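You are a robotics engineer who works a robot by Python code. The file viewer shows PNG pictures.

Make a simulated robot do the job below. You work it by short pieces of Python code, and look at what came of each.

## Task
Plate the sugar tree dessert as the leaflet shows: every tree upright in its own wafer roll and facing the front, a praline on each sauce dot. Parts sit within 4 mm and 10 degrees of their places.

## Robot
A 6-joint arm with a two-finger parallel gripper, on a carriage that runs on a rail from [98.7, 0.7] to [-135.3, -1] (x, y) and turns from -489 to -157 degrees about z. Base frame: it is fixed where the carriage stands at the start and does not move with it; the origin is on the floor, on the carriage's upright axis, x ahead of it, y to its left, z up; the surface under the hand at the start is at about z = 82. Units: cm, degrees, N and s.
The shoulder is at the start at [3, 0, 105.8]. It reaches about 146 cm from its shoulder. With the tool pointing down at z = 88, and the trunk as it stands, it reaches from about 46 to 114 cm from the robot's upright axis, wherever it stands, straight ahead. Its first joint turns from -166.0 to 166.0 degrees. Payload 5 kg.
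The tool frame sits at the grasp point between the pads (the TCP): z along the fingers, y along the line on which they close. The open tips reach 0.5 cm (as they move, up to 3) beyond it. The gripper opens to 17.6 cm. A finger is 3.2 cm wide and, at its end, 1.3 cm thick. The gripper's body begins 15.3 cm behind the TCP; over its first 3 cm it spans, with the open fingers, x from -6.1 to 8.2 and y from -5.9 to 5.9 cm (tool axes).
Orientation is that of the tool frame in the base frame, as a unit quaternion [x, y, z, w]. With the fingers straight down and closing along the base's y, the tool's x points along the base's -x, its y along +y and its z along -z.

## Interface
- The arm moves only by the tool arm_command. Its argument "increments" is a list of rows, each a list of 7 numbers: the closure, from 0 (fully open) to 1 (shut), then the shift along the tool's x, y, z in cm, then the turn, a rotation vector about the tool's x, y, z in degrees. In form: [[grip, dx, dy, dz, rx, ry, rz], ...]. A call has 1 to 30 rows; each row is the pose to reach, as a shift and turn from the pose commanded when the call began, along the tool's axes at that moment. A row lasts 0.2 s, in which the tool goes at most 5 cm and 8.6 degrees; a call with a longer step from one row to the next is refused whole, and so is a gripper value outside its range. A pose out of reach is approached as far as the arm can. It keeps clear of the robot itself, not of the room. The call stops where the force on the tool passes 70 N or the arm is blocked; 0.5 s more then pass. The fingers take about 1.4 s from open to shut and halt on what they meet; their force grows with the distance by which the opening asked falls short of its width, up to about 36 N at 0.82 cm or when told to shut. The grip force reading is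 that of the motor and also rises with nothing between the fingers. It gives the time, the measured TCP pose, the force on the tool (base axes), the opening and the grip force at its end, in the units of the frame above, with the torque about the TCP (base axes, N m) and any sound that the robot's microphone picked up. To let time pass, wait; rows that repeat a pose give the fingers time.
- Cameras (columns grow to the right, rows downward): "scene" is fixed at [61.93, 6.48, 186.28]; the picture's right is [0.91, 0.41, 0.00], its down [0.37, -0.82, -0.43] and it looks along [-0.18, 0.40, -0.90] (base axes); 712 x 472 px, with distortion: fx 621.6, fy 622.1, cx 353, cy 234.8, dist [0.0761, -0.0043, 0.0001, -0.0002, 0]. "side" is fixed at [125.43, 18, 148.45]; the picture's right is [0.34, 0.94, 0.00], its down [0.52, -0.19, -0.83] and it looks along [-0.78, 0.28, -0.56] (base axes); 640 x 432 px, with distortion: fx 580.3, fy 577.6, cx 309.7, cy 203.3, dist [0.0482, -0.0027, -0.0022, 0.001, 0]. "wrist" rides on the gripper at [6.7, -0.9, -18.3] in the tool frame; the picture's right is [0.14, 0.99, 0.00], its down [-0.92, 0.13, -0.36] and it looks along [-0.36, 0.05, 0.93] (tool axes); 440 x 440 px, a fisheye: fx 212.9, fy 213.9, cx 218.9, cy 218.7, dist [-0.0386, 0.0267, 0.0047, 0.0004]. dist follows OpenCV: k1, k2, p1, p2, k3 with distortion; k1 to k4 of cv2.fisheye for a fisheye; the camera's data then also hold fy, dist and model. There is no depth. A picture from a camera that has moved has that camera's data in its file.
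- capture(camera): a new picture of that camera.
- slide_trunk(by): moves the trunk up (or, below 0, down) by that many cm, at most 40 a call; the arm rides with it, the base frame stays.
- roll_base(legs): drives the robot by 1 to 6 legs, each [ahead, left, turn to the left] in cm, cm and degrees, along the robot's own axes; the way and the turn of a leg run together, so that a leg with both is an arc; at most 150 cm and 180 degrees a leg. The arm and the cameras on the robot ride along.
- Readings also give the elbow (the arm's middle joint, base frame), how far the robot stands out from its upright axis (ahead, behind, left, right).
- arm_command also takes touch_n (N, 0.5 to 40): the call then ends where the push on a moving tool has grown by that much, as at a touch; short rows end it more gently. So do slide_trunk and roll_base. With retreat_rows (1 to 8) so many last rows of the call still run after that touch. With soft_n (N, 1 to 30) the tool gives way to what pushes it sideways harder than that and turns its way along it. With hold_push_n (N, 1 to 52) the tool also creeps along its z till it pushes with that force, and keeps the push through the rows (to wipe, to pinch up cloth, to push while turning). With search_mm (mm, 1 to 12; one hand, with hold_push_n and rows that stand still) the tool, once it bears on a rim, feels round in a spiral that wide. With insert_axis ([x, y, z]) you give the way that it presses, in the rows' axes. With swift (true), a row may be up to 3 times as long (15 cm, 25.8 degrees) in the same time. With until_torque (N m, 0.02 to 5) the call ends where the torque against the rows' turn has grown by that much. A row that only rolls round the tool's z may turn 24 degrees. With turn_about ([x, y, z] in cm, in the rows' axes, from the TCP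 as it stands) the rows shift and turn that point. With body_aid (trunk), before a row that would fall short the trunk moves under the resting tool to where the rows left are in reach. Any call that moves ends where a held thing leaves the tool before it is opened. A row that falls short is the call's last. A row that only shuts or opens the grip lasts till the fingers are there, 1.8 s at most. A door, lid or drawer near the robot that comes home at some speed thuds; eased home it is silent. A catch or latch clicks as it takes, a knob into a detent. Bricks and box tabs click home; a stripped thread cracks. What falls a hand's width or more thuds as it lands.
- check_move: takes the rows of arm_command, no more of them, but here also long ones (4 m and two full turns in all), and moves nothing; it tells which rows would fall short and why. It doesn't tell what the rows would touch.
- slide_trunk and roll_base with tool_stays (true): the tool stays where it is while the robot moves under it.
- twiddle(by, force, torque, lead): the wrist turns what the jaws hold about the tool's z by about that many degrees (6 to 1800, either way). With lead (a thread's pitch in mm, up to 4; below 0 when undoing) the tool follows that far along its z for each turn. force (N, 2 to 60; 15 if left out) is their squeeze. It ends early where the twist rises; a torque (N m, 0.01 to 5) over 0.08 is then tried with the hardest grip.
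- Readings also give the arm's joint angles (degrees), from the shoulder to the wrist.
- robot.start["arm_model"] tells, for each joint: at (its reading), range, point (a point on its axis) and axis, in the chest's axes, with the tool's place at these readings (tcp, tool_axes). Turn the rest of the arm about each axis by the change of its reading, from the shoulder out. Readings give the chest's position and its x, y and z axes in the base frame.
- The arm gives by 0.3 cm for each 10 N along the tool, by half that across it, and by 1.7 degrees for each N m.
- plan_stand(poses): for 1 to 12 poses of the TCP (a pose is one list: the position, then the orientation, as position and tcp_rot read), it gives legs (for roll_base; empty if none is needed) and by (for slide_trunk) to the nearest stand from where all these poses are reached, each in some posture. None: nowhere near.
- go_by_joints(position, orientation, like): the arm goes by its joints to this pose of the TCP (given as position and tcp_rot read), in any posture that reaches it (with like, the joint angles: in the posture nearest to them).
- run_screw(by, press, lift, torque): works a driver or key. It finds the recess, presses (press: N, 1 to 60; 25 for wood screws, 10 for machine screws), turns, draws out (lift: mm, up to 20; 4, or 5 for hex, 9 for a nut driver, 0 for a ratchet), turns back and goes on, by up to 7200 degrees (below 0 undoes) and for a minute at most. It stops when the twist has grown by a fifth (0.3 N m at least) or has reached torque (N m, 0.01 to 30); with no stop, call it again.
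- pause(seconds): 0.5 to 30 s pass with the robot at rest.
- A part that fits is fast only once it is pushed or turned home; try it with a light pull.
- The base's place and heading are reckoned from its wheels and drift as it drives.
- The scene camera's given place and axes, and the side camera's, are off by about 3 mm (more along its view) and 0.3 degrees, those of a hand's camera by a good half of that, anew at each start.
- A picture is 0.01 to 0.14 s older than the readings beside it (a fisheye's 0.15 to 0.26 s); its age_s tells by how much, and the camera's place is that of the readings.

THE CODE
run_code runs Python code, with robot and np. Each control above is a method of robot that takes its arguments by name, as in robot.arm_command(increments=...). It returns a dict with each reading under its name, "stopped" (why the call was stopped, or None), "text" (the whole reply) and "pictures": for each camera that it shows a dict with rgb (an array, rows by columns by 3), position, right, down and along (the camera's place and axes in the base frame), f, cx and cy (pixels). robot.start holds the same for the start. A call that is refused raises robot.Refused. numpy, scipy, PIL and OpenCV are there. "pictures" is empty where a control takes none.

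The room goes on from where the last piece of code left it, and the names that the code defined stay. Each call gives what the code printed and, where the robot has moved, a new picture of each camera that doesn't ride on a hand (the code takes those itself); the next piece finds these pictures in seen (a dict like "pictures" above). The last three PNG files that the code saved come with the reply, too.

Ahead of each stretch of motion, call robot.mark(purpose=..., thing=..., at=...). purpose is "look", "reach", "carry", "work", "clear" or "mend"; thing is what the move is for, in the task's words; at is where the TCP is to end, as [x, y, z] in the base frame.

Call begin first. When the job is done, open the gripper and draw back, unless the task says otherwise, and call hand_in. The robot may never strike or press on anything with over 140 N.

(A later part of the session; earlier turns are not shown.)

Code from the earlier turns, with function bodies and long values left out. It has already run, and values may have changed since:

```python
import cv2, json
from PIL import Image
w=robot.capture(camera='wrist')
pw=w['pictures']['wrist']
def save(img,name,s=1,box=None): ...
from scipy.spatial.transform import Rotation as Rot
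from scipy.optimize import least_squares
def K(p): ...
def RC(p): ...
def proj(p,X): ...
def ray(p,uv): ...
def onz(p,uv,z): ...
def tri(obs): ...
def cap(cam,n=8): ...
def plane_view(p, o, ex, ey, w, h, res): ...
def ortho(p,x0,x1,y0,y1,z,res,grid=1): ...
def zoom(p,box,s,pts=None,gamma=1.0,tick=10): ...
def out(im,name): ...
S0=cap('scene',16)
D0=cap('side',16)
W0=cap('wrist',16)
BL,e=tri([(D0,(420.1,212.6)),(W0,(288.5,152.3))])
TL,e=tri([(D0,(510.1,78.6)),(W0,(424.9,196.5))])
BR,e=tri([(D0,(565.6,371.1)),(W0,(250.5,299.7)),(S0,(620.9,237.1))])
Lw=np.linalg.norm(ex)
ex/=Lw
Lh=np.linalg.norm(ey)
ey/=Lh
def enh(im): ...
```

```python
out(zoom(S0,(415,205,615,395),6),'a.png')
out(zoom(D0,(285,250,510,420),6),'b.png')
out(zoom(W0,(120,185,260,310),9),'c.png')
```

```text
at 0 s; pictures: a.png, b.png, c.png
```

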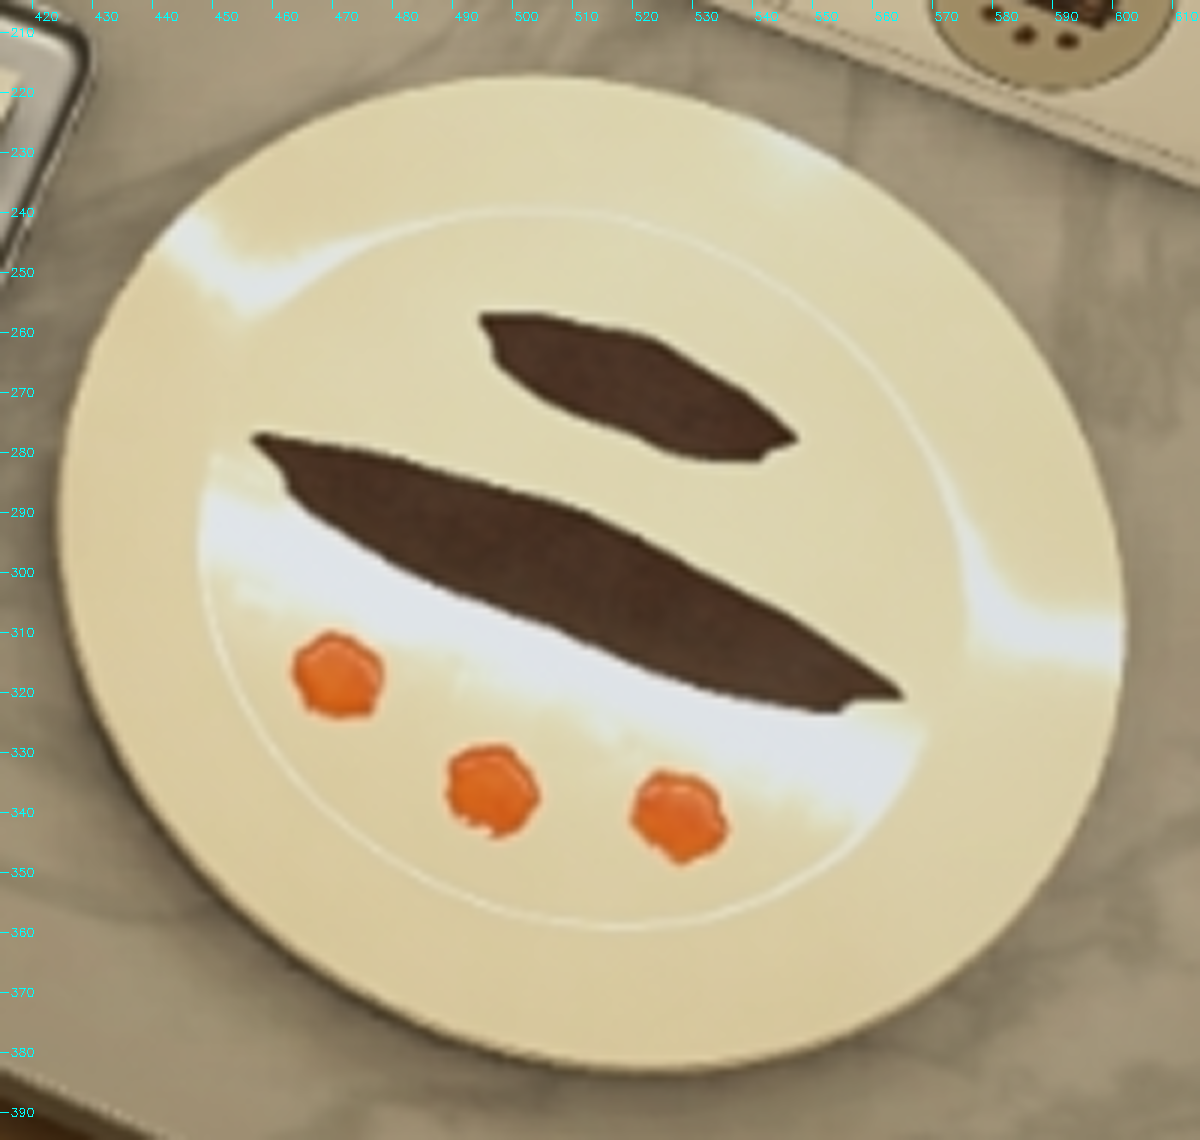

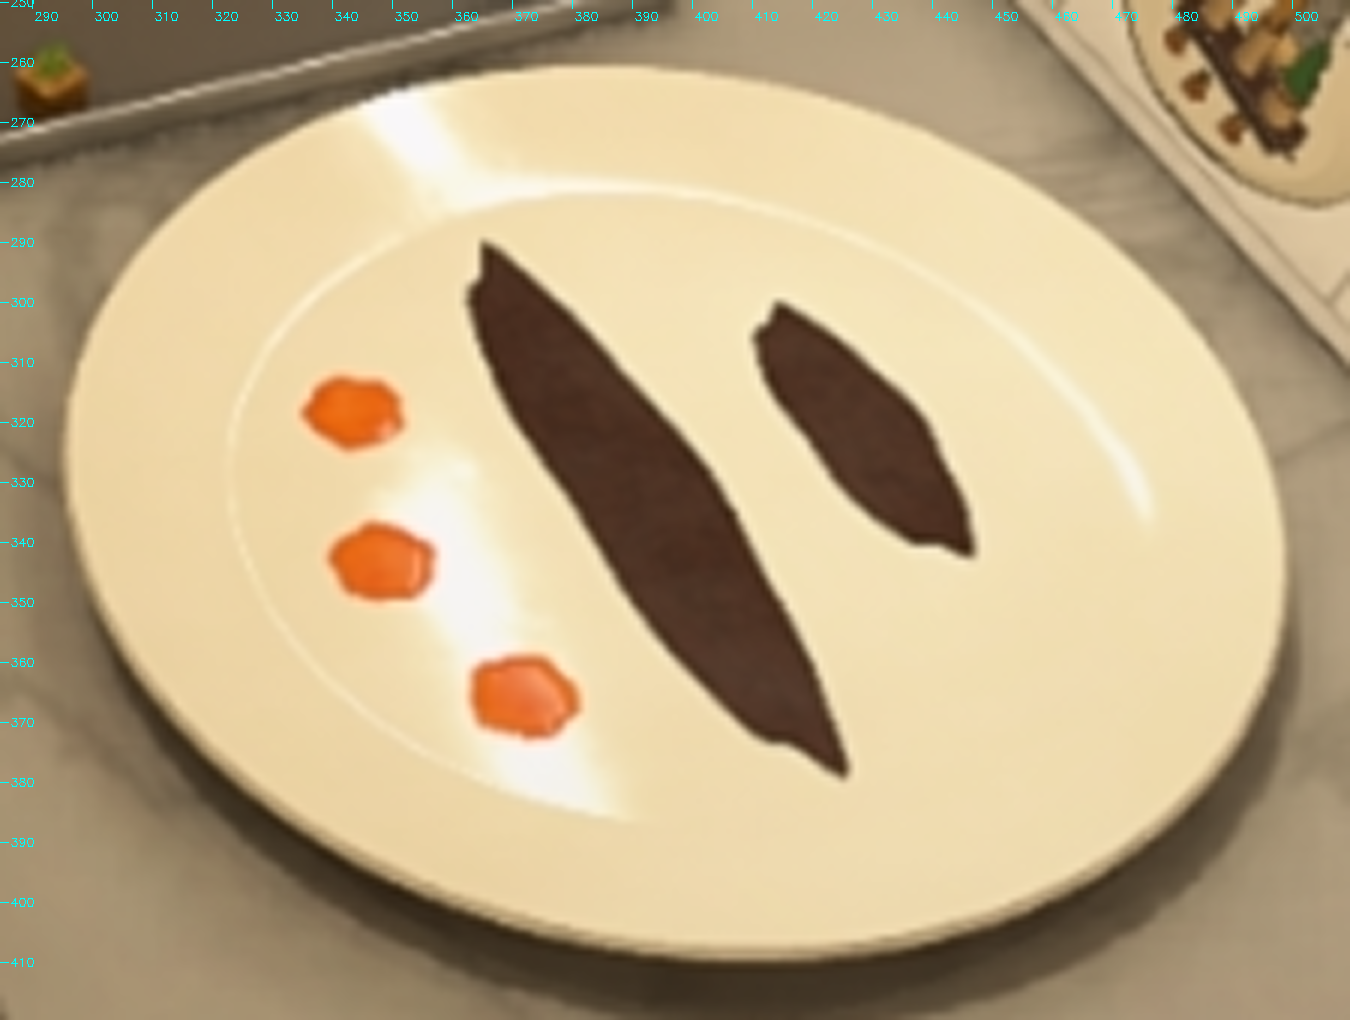

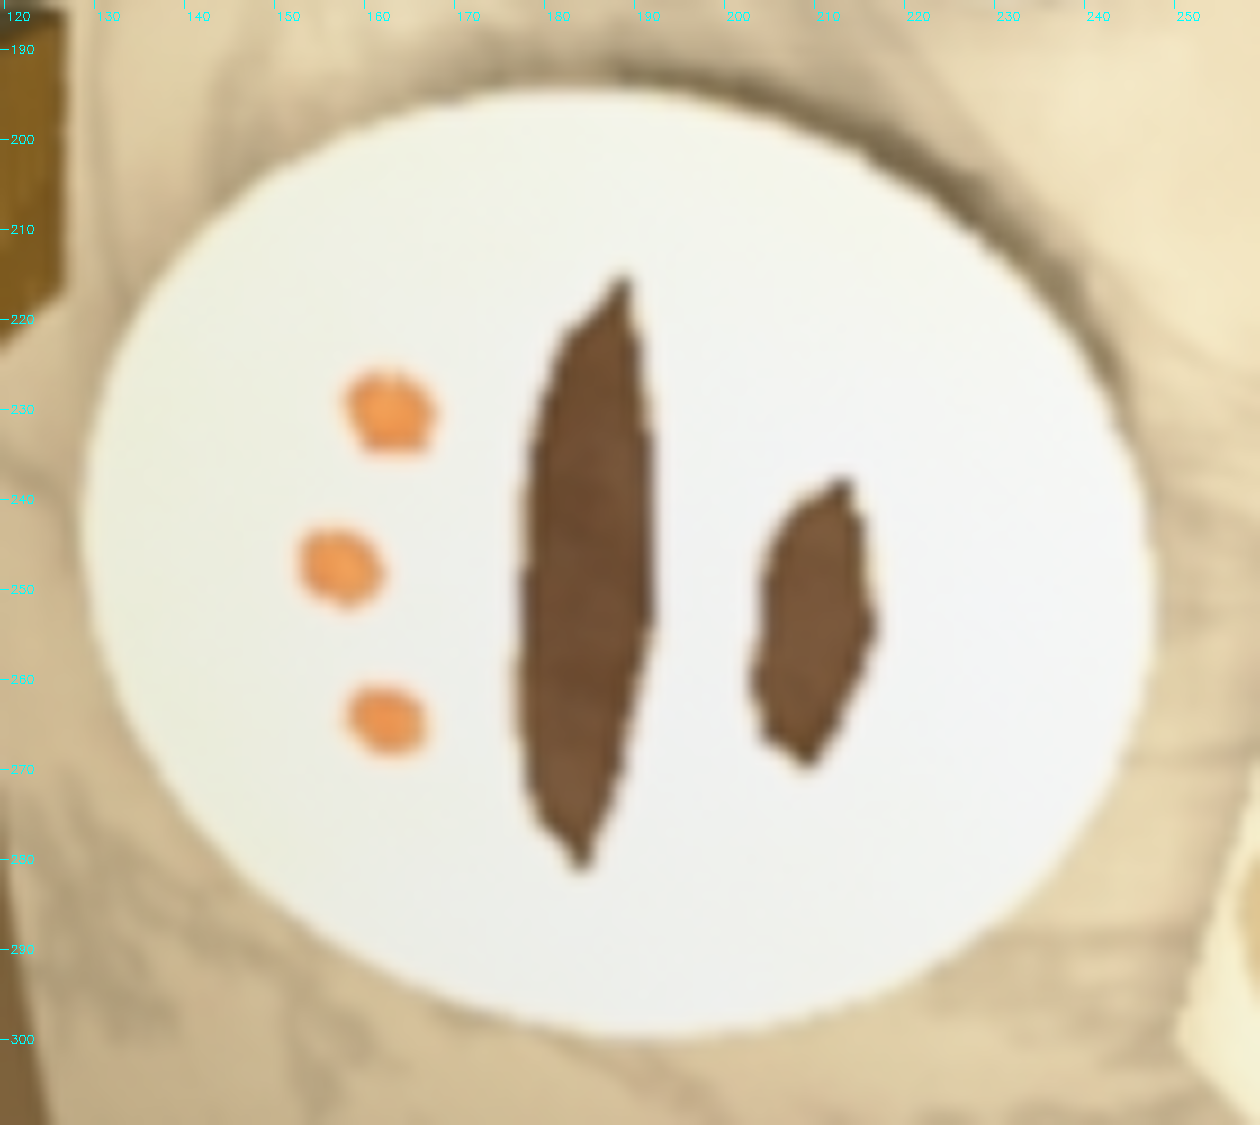

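```python
def z2p(box,s,uv): return (box[0]+(uv[0]+.5)/s-.5, box[1]+(uv[1]+.5)/s-.5)
views={'S0':S0,'D0':D0,'W0':W0}
OBS={}
def add(view,box,s,**kw):
    for k,uv in kw.items(): OBS.setdefault(k,{})[view]=z2p(box,s,uv)
add('S0',(415,205),6,dot1=(338,676),dot2=(492,790),dot3=(680,816),Ll=(252,437),Lr=(905,697),Sl=(480,317),Sr=(798,438))
add('D0',(285,250),6,dot1=(354,413),dot2=(382,562),dot3=(524,696),Ll=(484,241),Lr=(848,778),Sl=(777,302),Sr=(974,556))
add('W0',(120,185),9,dot1=(390,412),dot2=(341,567),dot3=(387,720),Ll=(626,274),Lr=(581,873),Sl=(845,478),Sr=(809,770))
add('S0',(185,95),5,rM=(690,94),rW=(870,296),rT=(168,926),log=(465,461),sW=(336,281),sT=(251,381),sM=(163,484),p1=(747,893),p2=(803,1040),p3=(995,1012),bigtip=(468,215),gtip=(893,457),rk1=(1167,614),rk2=(1137,680),rk3=(410,392),b1=(65,511),b2=(328,203))
add('D0',(185,130),6,rM=(1184,147),rW=(1180,331),rT=(118,297),log=(718,244),sT=(649,162),sM=(509,177),p1=(564,594),p2=(480,694),p3=(653,779),gtip=(1000,326),rk1=(1176,657),rk2=(1089,673),rk3=(745,214),b1=(428,156))
add('W0',(100,0),6,rM=(1242,440),rW=(1065,667),rT=(123,290),log=(734,318),sM=(647,94),sT=(789,125),sW=(930,164),p1=(352,743),p2=(237,847),p3=(315,1006),bigtip=(905,190),b1=(594,33),b2=(1018,143))
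for k,o in OBS.items():
    X,e=tri([(views[v],uv) for v,uv in o.items()]); print(k,np.round(X,2),list(o),[list(a) for a in e])
```

```text
dot1 [66.23 45.34 83.32] ['S0', 'D0', 'W0'] [[np.float64(-3.2), np.float64(-0.3)], [np.float64(1.3), np.float64(0.9)], [np.float64(-0.2), np.float64(1.6)]]
dot2 [71.26 43.98 83.34] ['S0', 'D0', 'W0'] [[np.float64(-3.3), np.float64(-0.6)], [np.float64(1.4), np.float64(1.3)], [np.float64(-0.3), np.float64(1.4)]]
dot3 [76.26 45.42 83.36] ['S0', 'D0', 'W0'] [[np.float64(-3.3), np.float64(-0.6)], [np.float64(1.1), np.float64(1.4)], [np.float64(-0.2), np.float64(1.5)]]
Ll [61.43 51.33 83.3 ] ['S0', 'D0', 'W0'] [[np.float64(-3.3), np.float64(-0.6)], [np.float64(1.8), np.float64(1.0)], [np.float64(-0.7), np.float64(1.6)]]
Lr [80.96 51.43 83.3 ] ['S0', 'D0', 'W0'] [[np.float64(-3.6), np.float64(-0.8)], [np.float64(1.5), np.float64(1.8)], [np.float64(-0.4), np.float64(1.4)]]
Sl [66.34 57.68 83.37] ['S0', 'D0', 'W0'] [[np.float64(-3.3), np.float64(-0.4)], [np.float64(1.8), np.float64(0.9)], [np.float64(-0.6), np.float64(1.5)]]
Sr [76.   57.85 83.27] ['S0', 'D0', 'W0'] [[np.float64(-3.6), np.float64(-0.6)], [np.float64(1.9), np.float64(1.5)], [np.float64(-0.5), np.float64(1.4)]]
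rM [25.91 71.36 87.07] ['S0', 'D0', 'W0'] [[np.float64(-2.9), np.float64(-0.5)], [np.float64(1.5), np.float64(-0.9)], [np.float64(-1.3), np.float64(2.1)]]
rW [35.67 66.56 85.72] ['S0', 'D0', 'W0'] [[np.float64(-3.1), np.float64(-0.6)], [np.float64(1.5), np.float64(-0.3)], [np.float64(-1.1), np.float64(2.0)]]
rT [24.88 32.47 87.94] ['S0', 'D0', 'W0'] [[np.float64(-2.8), np.float64(-0.3)], [np.float64(1.6), np.float64(-0.0)], [np.float64(-0.7), np.float64(1.7)]]
log [24.94 53.71 85.86] ['S0', 'D0', 'W0'] [[np.float64(-2.9), np.float64(-0.6)], [np.float64(1.7), np.float64(-0.4)], [np.float64(-1.2), np.float64(2.0)]]
sW [16.54 59.61 84.97] ['S0', 'W0'] [[np.float64(-1.5), np.float64(-2.0)], [np.float64(-1.1), np.float64(1.7)]]
sT [15.28 54.38 84.07] ['S0', 'D0', 'W0'] [[np.float64(-2.6), np.float64(-0.6)], [np.float64(1.7), np.float64(-0.6)], [np.float64(-1.3), np.float64(1.8)]]
sM [14.41 49.09 83.95] ['S0', 'D0', 'W0'] [[np.float64(-2.6), np.float64(-0.5)], [np.float64(1.7), np.float64(-0.5)], [np.float64(-1.2), np.float64(1.7)]]
p1 [41.52 42.68 84.47] ['S0', 'D0', 'W0'] [[np.float64(-3.1), np.float64(-0.1)], [np.float64(1.6), np.float64(0.1)], [np.float64(-0.6), np.float64(1.8)]]
p2 [45.52 38.67 84.41] ['S0', 'D0', 'W0'] [[np.float64(-3.1), np.float64(-0.9)], [np.float64(1.0), np.float64(0.6)], [np.float64(-0.5), np.float64(1.9)]]
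p3 [51.16 42.25 84.45] ['S0', 'D0', 'W0'] [[np.float64(-3.3), np.float64(-0.7)], [np.float64(1.2), np.float64(0.7)], [np.float64(-0.5), np.float64(2.0)]]
bigtip [24.38 58.1  96.  ] ['S0', 'W0'] [[np.float64(-1.6), np.float64(-1.9)], [np.float64(-1.2), np.float64(2.1)]]
gtip [41.1  57.26 91.17] ['S0', 'D0'] [[np.float64(-0.8), np.float64(1.6)], [np.float64(1.4), np.float64(-0.8)]]
rk1 [51.57 58.62 85.2 ] ['S0', 'D0'] [[np.float64(-0.5), np.float64(1.0)], [np.float64(1.0), np.float64(-0.5)]]
rk2 [51.58 55.69 85.33] ['S0', 'D0'] [[np.float64(-0.3), np.float64(0.7)], [np.float64(0.7), np.float64(-0.4)]]
rk3 [22.01 55.67 85.18] ['S0', 'D0'] [[np.float64(-0.6), np.float64(1.3)], [np.float64(1.1), np.float64(-0.6)]]
b1 [11.57 46.67 83.84] ['S0', 'D0', 'W0'] [[np.float64(-2.7), np.float64(-0.7)], [np.float64(1.4), np.float64(-0.5)], [np.float64(-1.1), np.float64(2.0)]]
b2 [14.68 62.64 85.04] ['S0', 'W0'] [[np.float64(-1.2), np.float64(-1.8)], [np.float64(-1.1), np.float64(1.4)]]
at 0 s; pictures: none, as the robot has not moved
```

```python
np.set_printoptions(precision=2,suppress=True,linewidth=160)
def corr(p,d):
    # d: shift (camera axes, cm) and rotation vector (camera axes, deg)
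    q=dict(p); R=RC(p); q['position']=np.array(p['position'])+d[:3]@R
    R2=Rot.from_rotvec(np.radians(d[3:6])).as_matrix().T@R
    q['right'],q['down'],q['along']=R2; return q
CAL={'S':np.zeros(6),'D':np.zeros(6),'W':np.zeros(6)}; PV={}
def C(name):
    q=corr(views[name],CAL[name[0]])
    if name in PV: q=corr(q,PV[name])
    return q
PTS={}
EXTRA=[]
def BA(verbose=True,sig=0.35):
    global PV
    names=[k for k,o in OBS.items() if len(o)>=2]
    wv=sorted({v for k in names for v in OBS[k] if v[0]=='W'})
    X0=np.array([tri([(C(v),uv) for v,uv in OBS[k].items()])[0] for k in names])
    byv={}
    for i,k in enumerate(names):
        for v,uv in OBS[k].items(): byv.setdefault(v,[]).append((i,uv))
    byv={v:(np.array([a for a,b in l]),np.array([b for a,b in l])) for v,l in byv.items()}
    n0=18+6*len(wv)
    def cams(x):
        cal={'S':x[:6],'D':x[6:12],'W':x[12:18]}; r={}
        for v in byv:
            q=corr(views[v],cal[v[0]])
            if v in wv: i=wv.index(v); q=corr(q,x[18+6*i:24+6*i])
            r[v]=q
        return r
    def f(x):
        X=x[n0:].reshape(-1,3); cs=cams(x); r=[]
        for v,(ii,uv) in byv.items(): r.append(((proj(cs[v],X[ii])-uv)/sig).ravel())
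        r.append(x[:6]/[.3,.3,.5,.3,.3,.3]); r.append(x[6:12]/[.3,.3,.5,.3,.3,.3]); r.append(x[12:18]/[.17,.17,.25,.18,.18,.18])
        for i in range(len(wv)): r.append(x[18+6*i:24+6*i]/[.04,.04,.04,.05,.05,.05])
        P=dict(zip(names,X))
        for g in EXTRA: r.append(np.atleast_1d(g(P,cs,x)).ravel())
        return np.concatenate(r)
    x0=np.r_[CAL['S'],CAL['D'],CAL['W'],np.concatenate([PV.get(v,np.zeros(6)) for v in wv]),X0.ravel()]
    s=least_squares(f,x0,loss='soft_l1',f_scale=2); x=s.x
    CAL['S'],CAL['D'],CAL['W']=x[:6],x[6:12],x[12:18]
    for i,v in enumerate(wv): PV[v]=x[18+6*i:24+6*i]
    PTS.update(dict(zip(names,x[n0:].reshape(-1,3))))
    cov=np.linalg.inv(s.jac.T@s.jac); sd=np.sqrt(np.diag(cov))
    print('cal',CAL,'\nsd W',sd[12:18],'cost',s.cost); print({v:PV[v] for v in wv})
    if verbose:
        for i,k in enumerate(names):
            print(k,PTS[k],'sd',sd[n0+3*i:n0+3*i+3],' '.join('%s(%.1f,%.1f)'%(v,*(proj(C(v),PTS[k])[0]-uv)) for v,uv in OBS[k].items()))
BA()
out(ortho(C('S0'),8,58,28,76,83.8,26,2),'a.png')
out(ortho(C('W0'),8,58,28,76,83.8,26,2),'b.png')
out(zoom(D0,(285,0,475,135),7,gamma=.7),'c.png')
```

```text
cal {'S': array([-0.11,  0.02,  0.1 ,  0.16, -0.37, -0.07]), 'D': array([-0.05, -0.05, -0.1 ,  0.05,  0.16,  0.11]), 'W': array([ 0.02,  0.03,  0.05, -0.05, -0.02, -0.07])} 
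sd W [0.16 0.16 0.21 0.15 0.16 0.14] cost 10.297970280619754
{'W0': array([ 0.  ,  0.  ,  0.  , -0.  , -0.  , -0.01])}
dot1 [65.89 45.47 83.32] sd [0.22 0.2  0.32] S0(0.1,0.2) D0(-0.0,-0.1) W0(0.2,-0.1)
dot2 [70.91 44.09 83.35] sd [0.23 0.2  0.32] S0(0.0,0.1) D0(0.1,-0.0) W0(-0.0,-0.1)
dot3 [75.91 45.56 83.33] sd [0.24 0.21 0.32] S0(0.0,0.0) D0(-0.1,-0.0) W0(0.2,0.0)
Ll [61.1  51.42 83.33] sd [0.22 0.21 0.33] S0(-0.1,-0.1) D0(0.2,0.0) W0(-0.3,-0.1)
Lr [80.61 51.57 83.28] sd [0.25 0.21 0.32] S0(-0.0,-0.1) D0(-0.1,0.1) W0(0.1,0.1)
Sl [65.99 57.79 83.35] sd [0.23 0.21 0.33] S0(0.0,0.2) D0(0.1,-0.1) W0(0.0,-0.1)
Sr [75.65 57.97 83.25] sd [0.24 0.22 0.33] S0(-0.1,0.0) D0(0.0,0.0) W0(0.0,0.1)
rM [25.28 71.73 86.63] sd [0.29 0.27 0.41] S0(-0.1,-0.0) D0(0.0,-0.0) W0(-0.0,0.1)
rW [35.24 66.77 85.5 ] sd [0.25 0.24 0.38] S0(0.0,-0.1) D0(-0.1,0.0) W0(0.0,0.0)
rT [24.52 32.52 87.92] sd [0.26 0.22 0.34] S0(0.1,0.1) D0(0.1,0.1) W0(-0.1,-0.3)
log [24.46 53.85 85.65] sd [0.27 0.22 0.38] S0(-0.0,-0.0) D0(0.1,0.0) W0(-0.1,-0.0)
sW [15.51 59.84 83.88] sd [0.33 0.25 0.46] S0(-0.1,-0.1) W0(-0.1,0.1)
sT [14.65 54.55 83.74] sd [0.32 0.24 0.41] S0(0.0,-0.1) D0(0.0,0.0) W0(-0.1,-0.0)
sM [13.83 49.21 83.69] sd [0.32 0.23 0.4 ] S0(0.1,0.0) D0(-0.0,0.0) W0(0.0,-0.1)
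p1 [41.2  42.77 84.48] sd [0.22 0.21 0.34] S0(0.0,0.3) D0(0.2,-0.2) W0(0.0,-0.1)
p2 [45.22 38.76 84.44] sd [0.22 0.21 0.33] S0(0.1,-0.4) D0(-0.3,0.2) W0(-0.1,0.0)
p3 [50.85 42.34 84.49] sd [0.22 0.2  0.32] S0(-0.1,-0.2) D0(-0.1,0.1) W0(-0.1,0.1)
bigtip [23.54 58.28 95.15] sd [0.27 0.22 0.37] S0(-0.0,-0.0) W0(-0.0,0.1)
gtip [40.06 57.85 90.47] sd [0.24 0.22 0.34] S0(-0.2,0.4) D0(0.4,-0.2)
rk1 [50.57 59.25 84.34] sd [0.23 0.22 0.35] S0(0.0,-0.0) D0(-0.0,0.0)
rk2 [50.6  56.28 84.49] sd [0.23 0.22 0.35] S0(0.1,-0.3) D0(-0.3,0.1)
rk3 [20.71 56.26 84.41] sd [0.3  0.24 0.4 ] S0(-0.0,0.1) D0(0.1,-0.1)
b1 [10.98 46.77 83.59] sd [0.33 0.23 0.4 ] S0(0.0,-0.2) D0(-0.3,0.0) W0(0.0,0.2)
b2 [13.46 63.   83.72] sd [0.35 0.27 0.48] S0(0.0,0.1) W0(0.0,-0.1)
at 0 s; pictures: a.png, b.png, c.png
```

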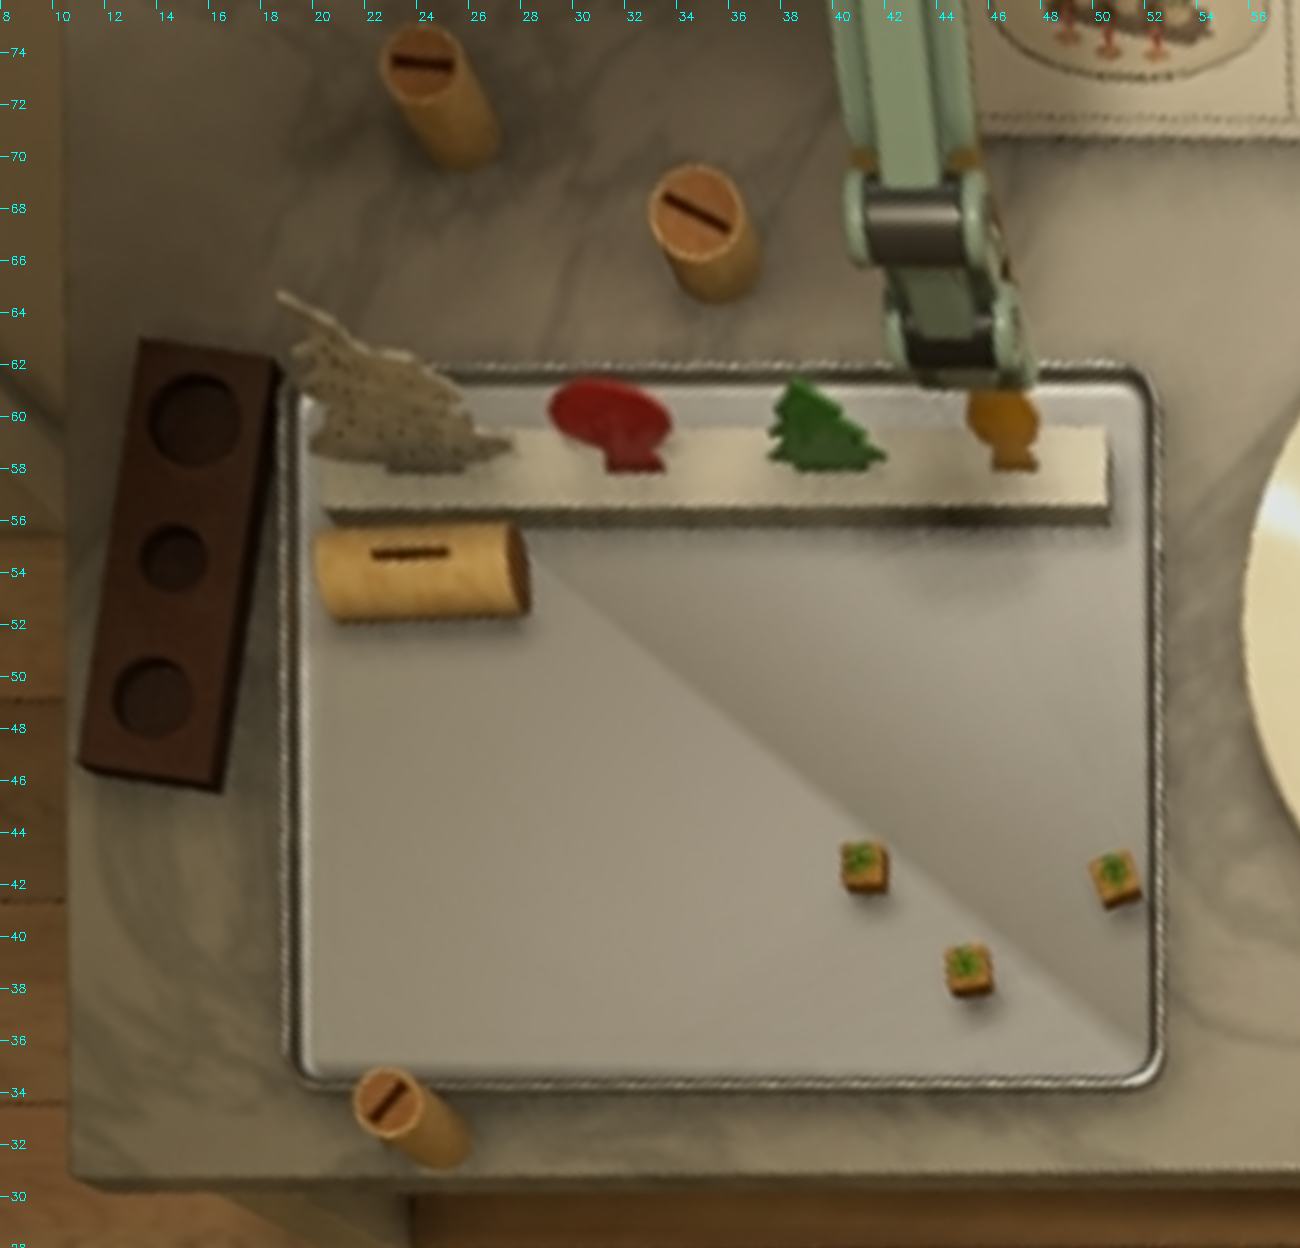

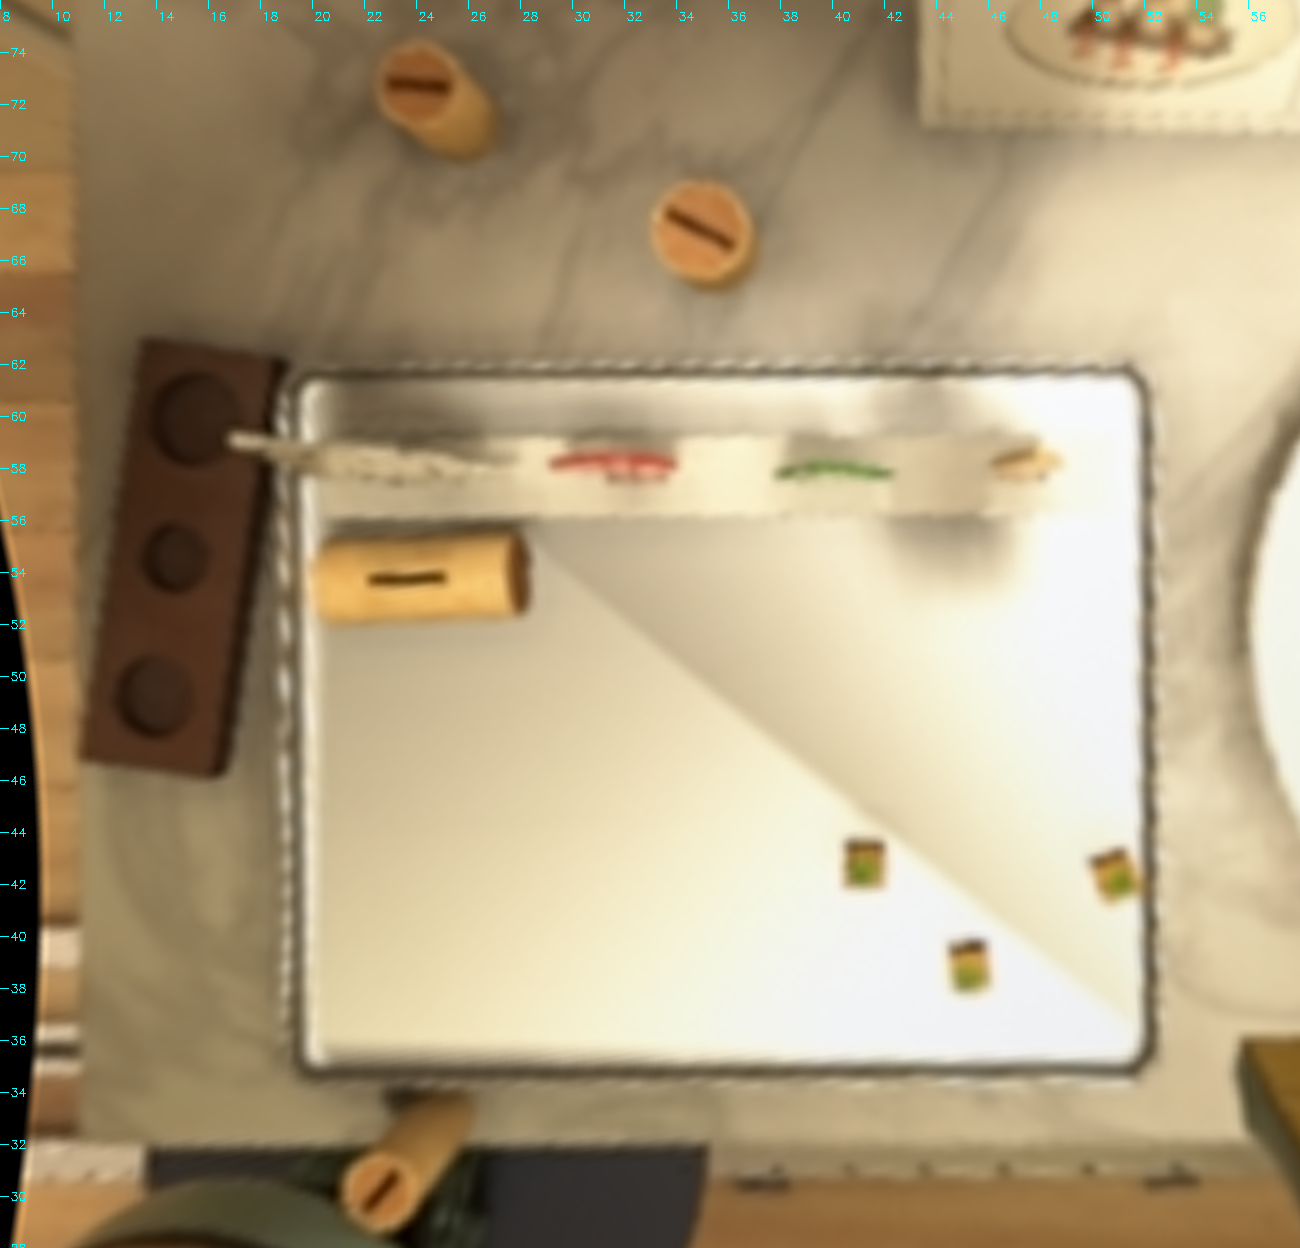

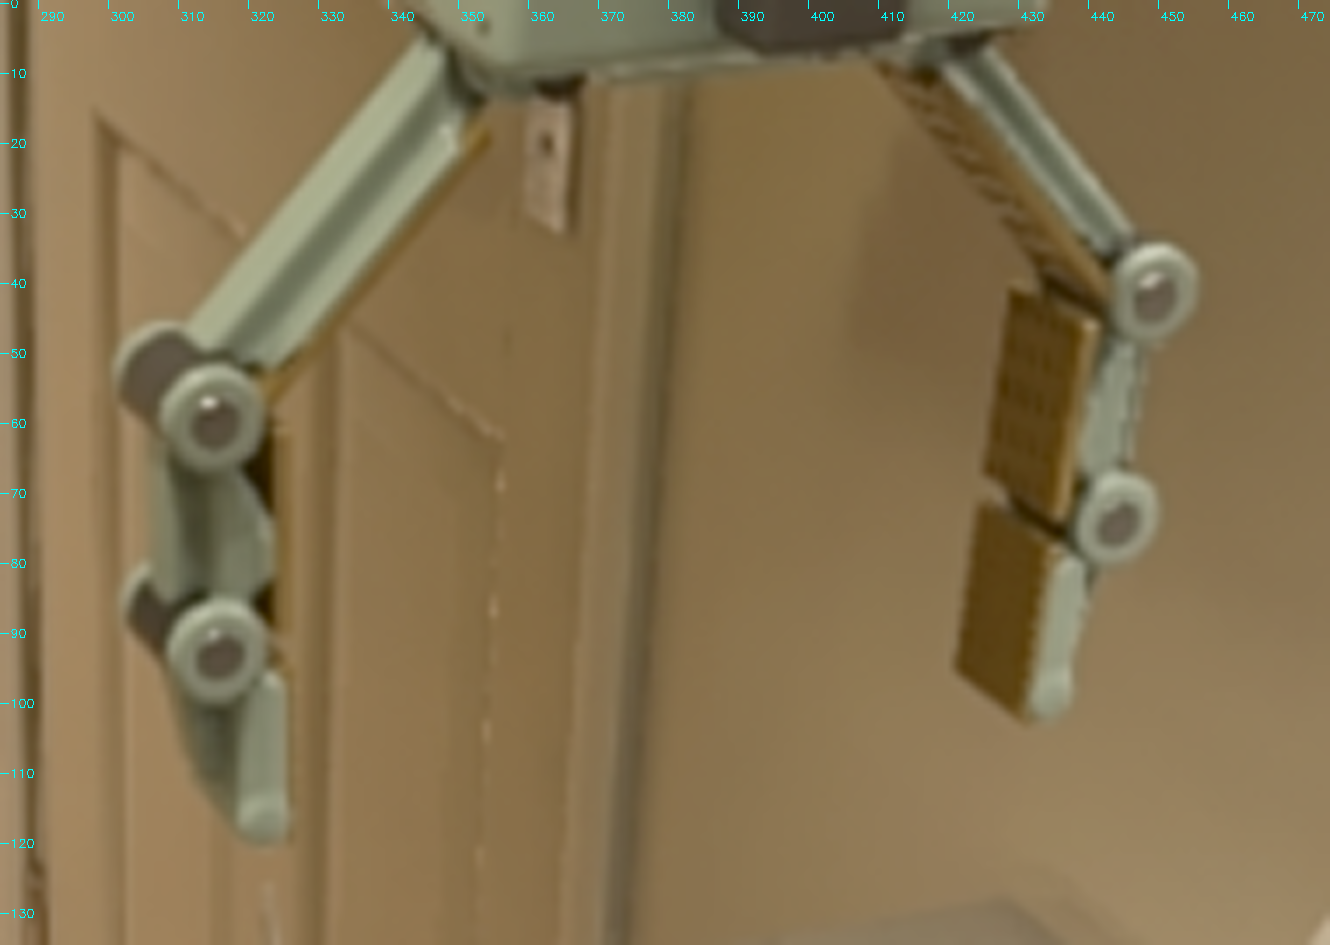

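```python
def vplane(p,axis,c,a0,a1,z0,z1,res,grid=1,gamma=.8):
    if axis=='x': im=plane_view(p,[c,a0,z1],[0,1,0],[0,0,-1],a1-a0,z1-z0,res)
    else: im=plane_view(p,[a0,c,z1],[1,0,0],[0,0,-1],a1-a0,z1-z0,res)
    im=(255*(im/255.)**gamma).astype(np.uint8).copy()
    for x in np.arange(np.ceil(a0/grid)*grid,a1,grid):
        u=int(round((x-a0)*res)); cv2.line(im,(u,0),(u,8),(0,255,255),1); cv2.putText(im,'%g'%x,(u+2,20),0,0.4,(0,255,255),1)
    for y in np.arange(np.ceil(z0/grid)*grid,z1,grid):
        v=int(round((z1-y)*res)); cv2.line(im,(0,v),(8,v),(0,255,255),1); cv2.putText(im,'%g'%y,(10,v+4),0,0.4,(0,255,255),1)
    return im
out(vplane(C('D0'),'x',51.7,42,72,108,130,45),'a.png')
out(np.vstack([vplane(C('S0'),'y',57.8,18,52,82,97,40),vplane(C('D0'),'y',57.8,18,52,82,97,40)]),'b.png')
out(zoom(W0,(20,170,410,330),4),'c.png')
for pose in [[24.5,32.5,88],[14.6,54.5,86],[76.5,51.5,95],[71,58,100],[71,58,87]]:
    print(pose,robot.plan_stand(poses=[pose+[0,1,0,0]]))
```

```text
[24.5, 32.5, 88] {'stopped': None, 'text': 'legs: [[-8.21, -0.06, 0.0]]\nby: 0.0', 'legs': [[-8.21, -0.06, 0.0]], 'by': 0.0, 'pictures': {}}
[14.6, 54.5, 86] {'stopped': None, 'text': 'legs: []\nby: 10.0', 'legs': [], 'by': 10.0, 'pictures': {}}
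[76.5, 51.5, 95] {'stopped': None, 'text': 'legs: [[6.79, 0.05, 0.0]]\nby: 0.0', 'legs': [[6.79, 0.05, 0.0]], 'by': 0.0, 'pictures': {}}
[71, 58, 100] {'stopped': None, 'text': 'legs: [[6.79, 0.05, 0.0]]\nby: 0.0', 'legs': [[6.79, 0.05, 0.0]], 'by': 0.0, 'pictures': {}}
[71, 58, 87] {'stopped': None, 'text': 'legs: []\nby: 0.0', 'legs': [], 'by': 0.0, 'pictures': {}}
at 0 s; pictures: scene, side, a.png, b.png, c.png
```

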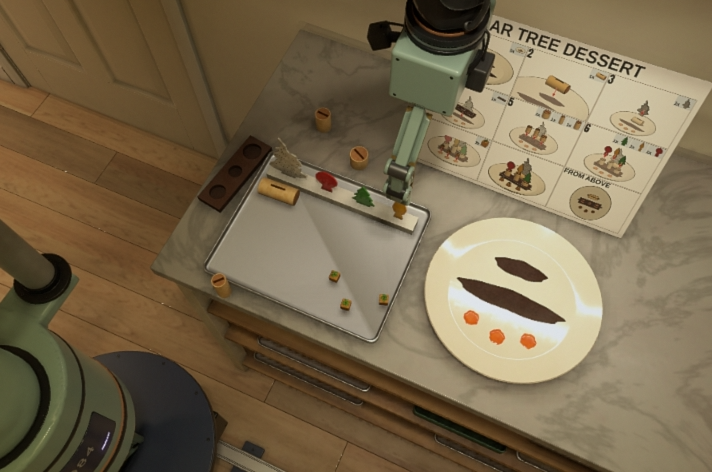

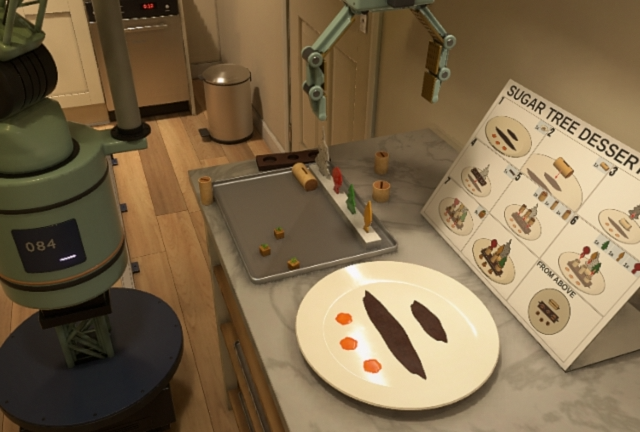

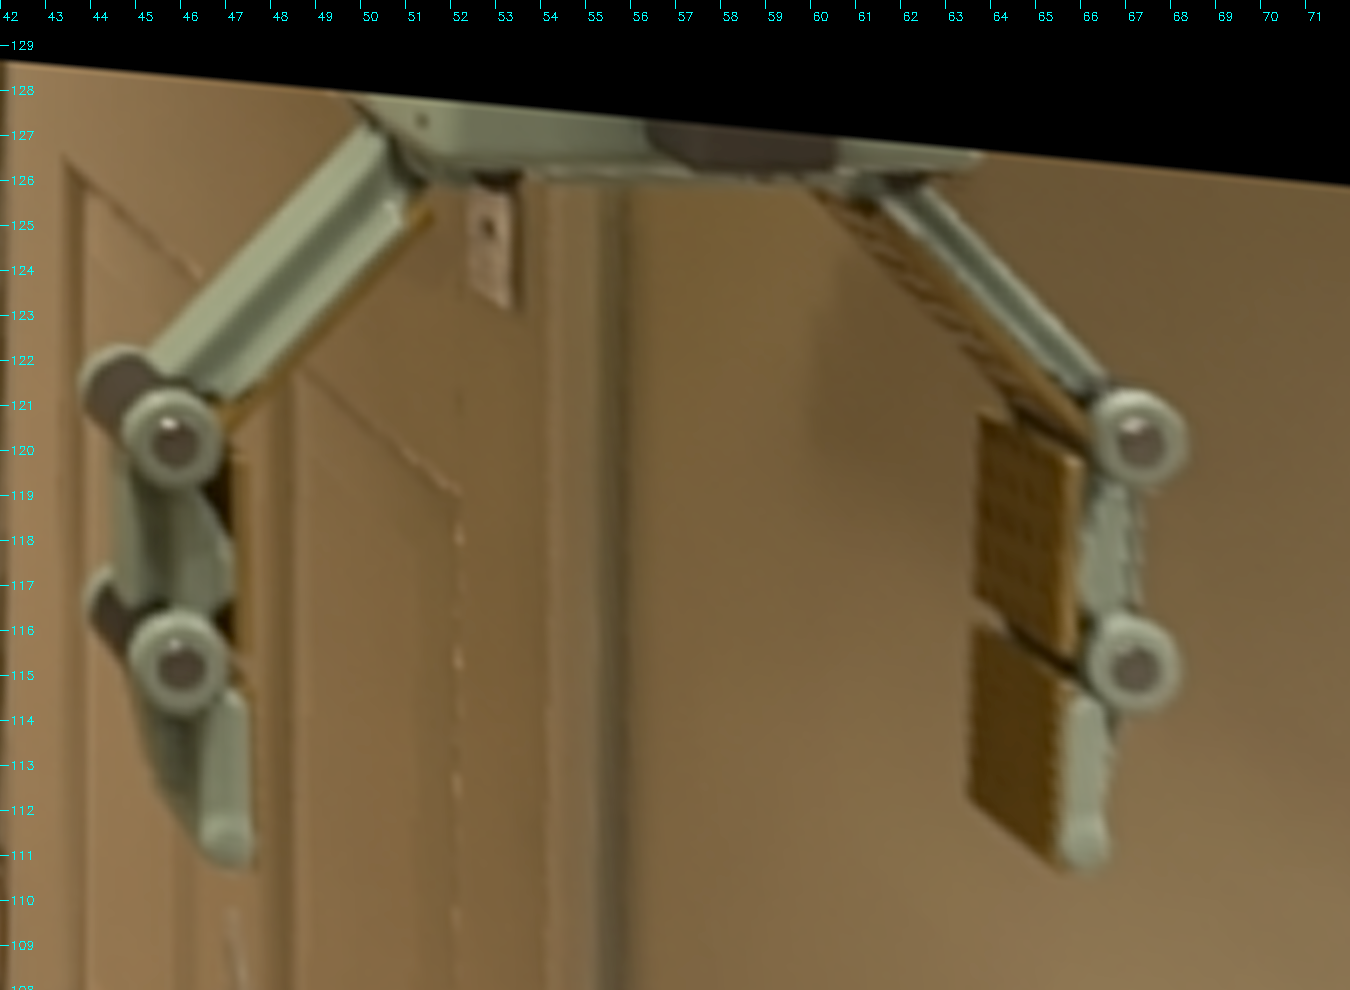

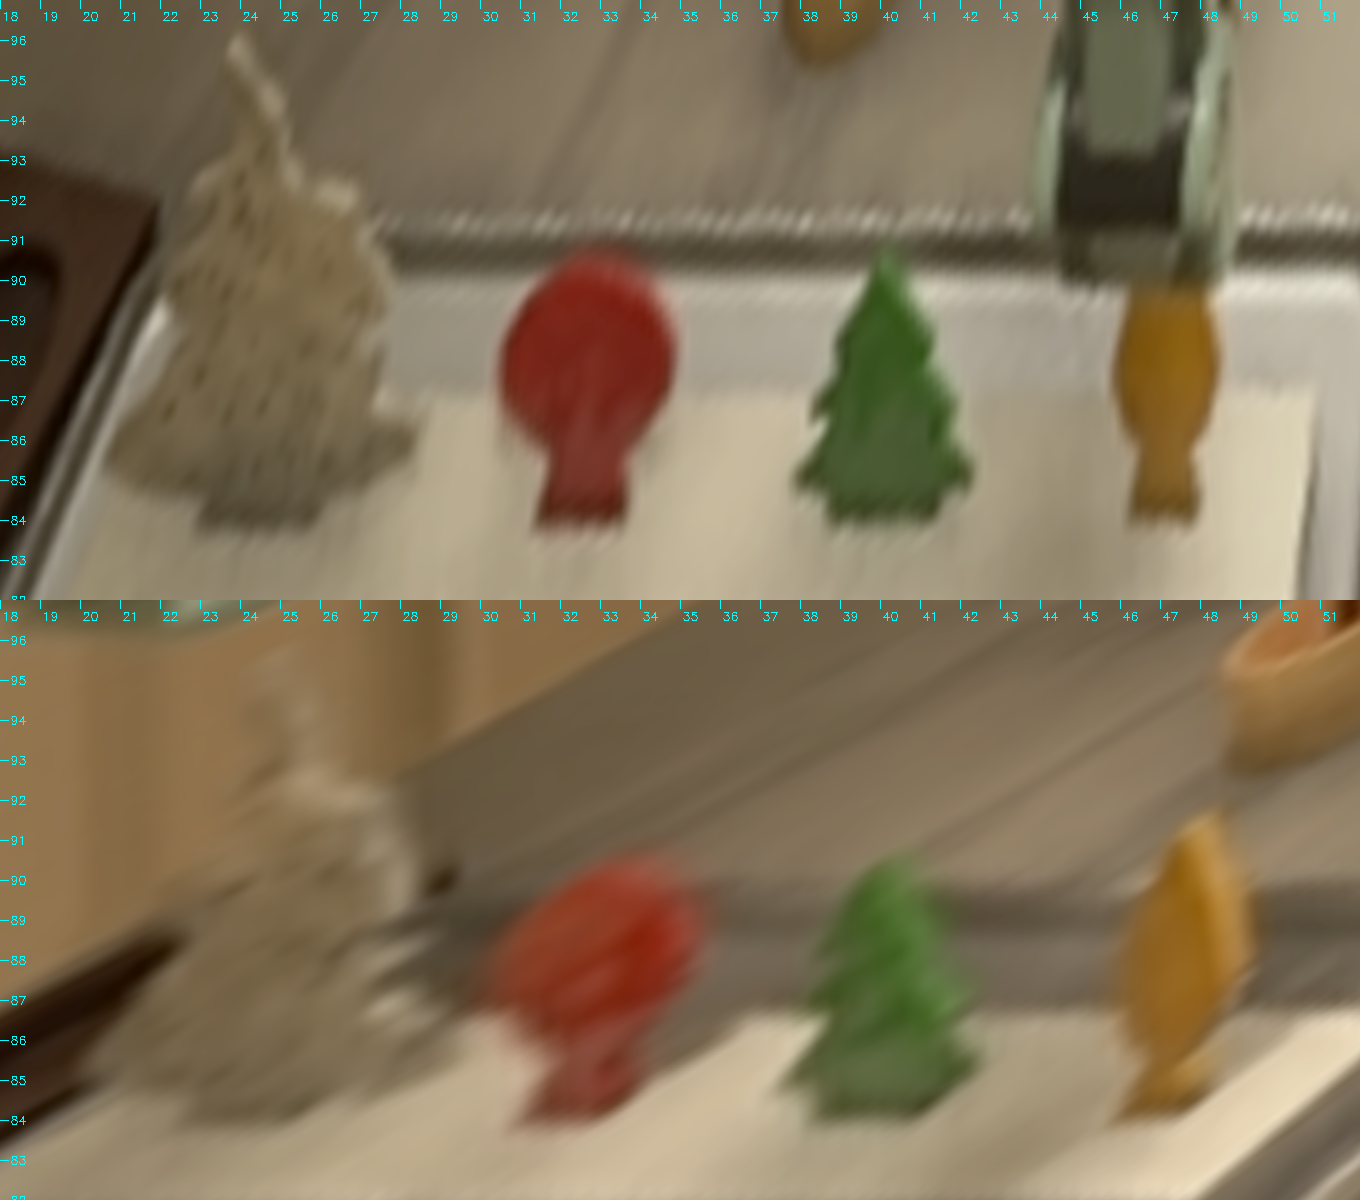

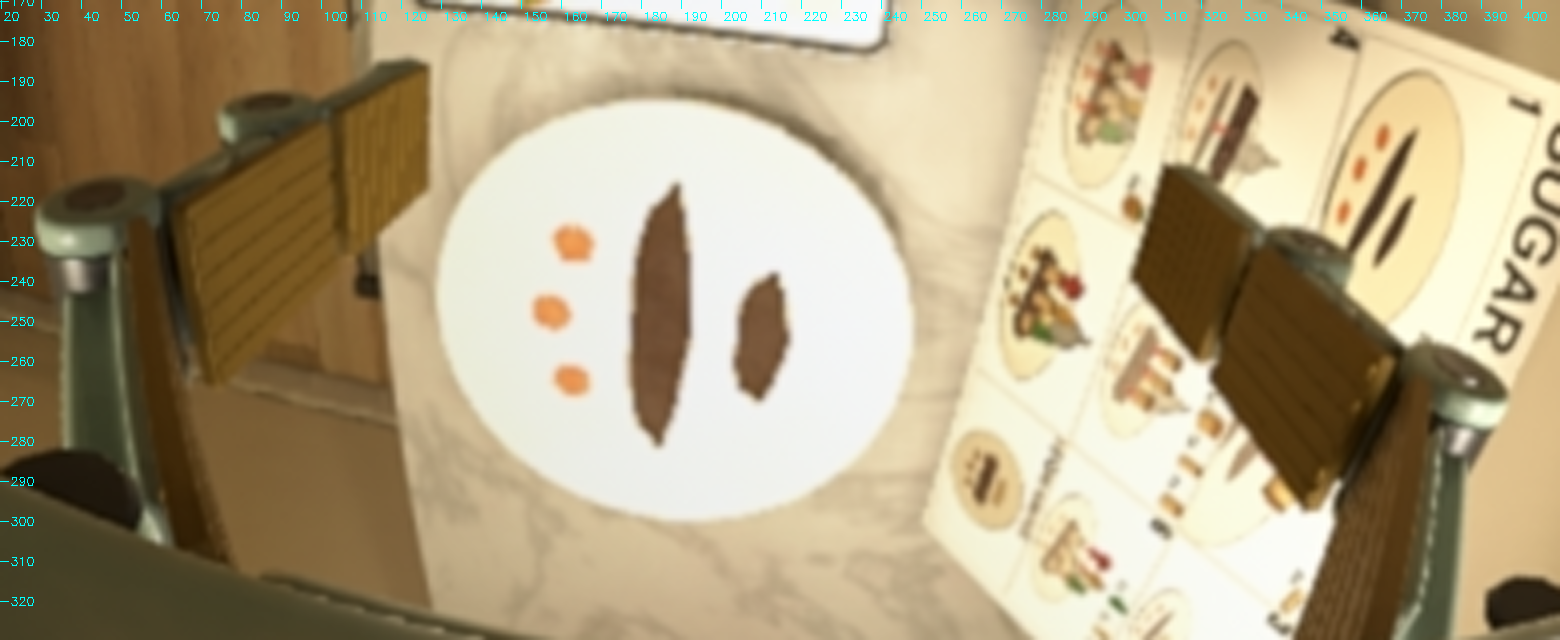

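```python
R0=np.diag([-1.,1,-1])
def RY(yaw): return Rot.from_euler('z',yaw,degrees=True).as_matrix()@R0
cmd={'p':np.array(robot.start['position'],float),'R':R0.copy(),'g':0.0}
last=robot.start
def rows_for(poses):
    rows=[]
    for p,R,g in poses:
        d=cmd['R'].T@(np.array(p)-cmd['p']); rv=np.degrees(Rot.from_matrix(cmd['R'].T@R).as_rotvec())
        rows.append([float(np.clip(g,0,1))]+[float(a) for a in d]+[float(a) for a in rv])
    return rows
sh=np.array([10,0,0.])
for nm,p,y in [('T',[24.5,32.5,87],45),('T-',[24.5,32.5,87],0),('Tup',[24.5,32.5,100],45),('log',[24.5,53.8,86.8],90),('logp',[71,58,87.5],90),('logp',[71,58,103],90),('tree',[71,58,108],0),('bar',[14.6,54.5,85],82),('right',[76.3,51.5,87],0),('right',[76.3,51.5,104],0),('M',[25.3,71.7,86],0)]:
    r=robot.check_move(increments=rows_for([(np.array(p)+sh,RY(y),0)])); print(nm,r['text'])
# finger tips in the tool frame from the wrist picture
def totool(p,X,r): return (np.array(X)-np.array(r['position']))@Rot.from_quat(r['tcp_rot']).as_matrix()
for uv,yy in [((428,66),-8.8),((429,188),-8.8),((1166,167),8.8),((1132,275),8.8)]:
    q=z2p((20,170),4,uv); d=ray(C('W0'),q)[0]; o=C('W0')['position']; t=(56.68+yy-o[1])/d[1]; print(totool(None,o+t*d,robot.start))
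```

```text
T would fall short: row 1 (row 1: the arm would meet the robot's body; short by 26.2 cm and 31.0 degrees; another posture of the arm reaches the last pose; with body_aid the robot looks for a place from which the rows are in reach)
T- would fall short: row 1 (row 1: the arm would meet the robot's body; short by 26.2 cm and 0.0 degrees; another posture of the arm reaches the last pose; with body_aid the robot looks for a place from which the rows are in reach)
Tup would fall short: row 1 (row 1: the arm would meet the robot's body; short by 25.2 cm and 37.0 degrees; the last pose is in reach with the trunk moved by 15.0 cm; with body_aid the robot looks for a place from which the rows are in reach)
log every row is in reach
logp every row is in reach
logp every row is in reach
tree every row is in reach
bar would fall short: row 1 (row 1: the arm would meet the robot's body; short by 8.6 cm and 19.0 degrees; the last pose is in reach with the trunk moved by 5.0 cm; with body_aid the robot looks for a place from which the rows are in reach)
right every row is in reach
right every row is in reach
M every row is in reach
[ 1.74 -8.77 -0.1 ]
[-1.34 -8.77 -0.06]
[ 1.81  8.83 -0.41]
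[-1.13  8.83 -0.3 ]
at 0 s; pictures: scene, side
```

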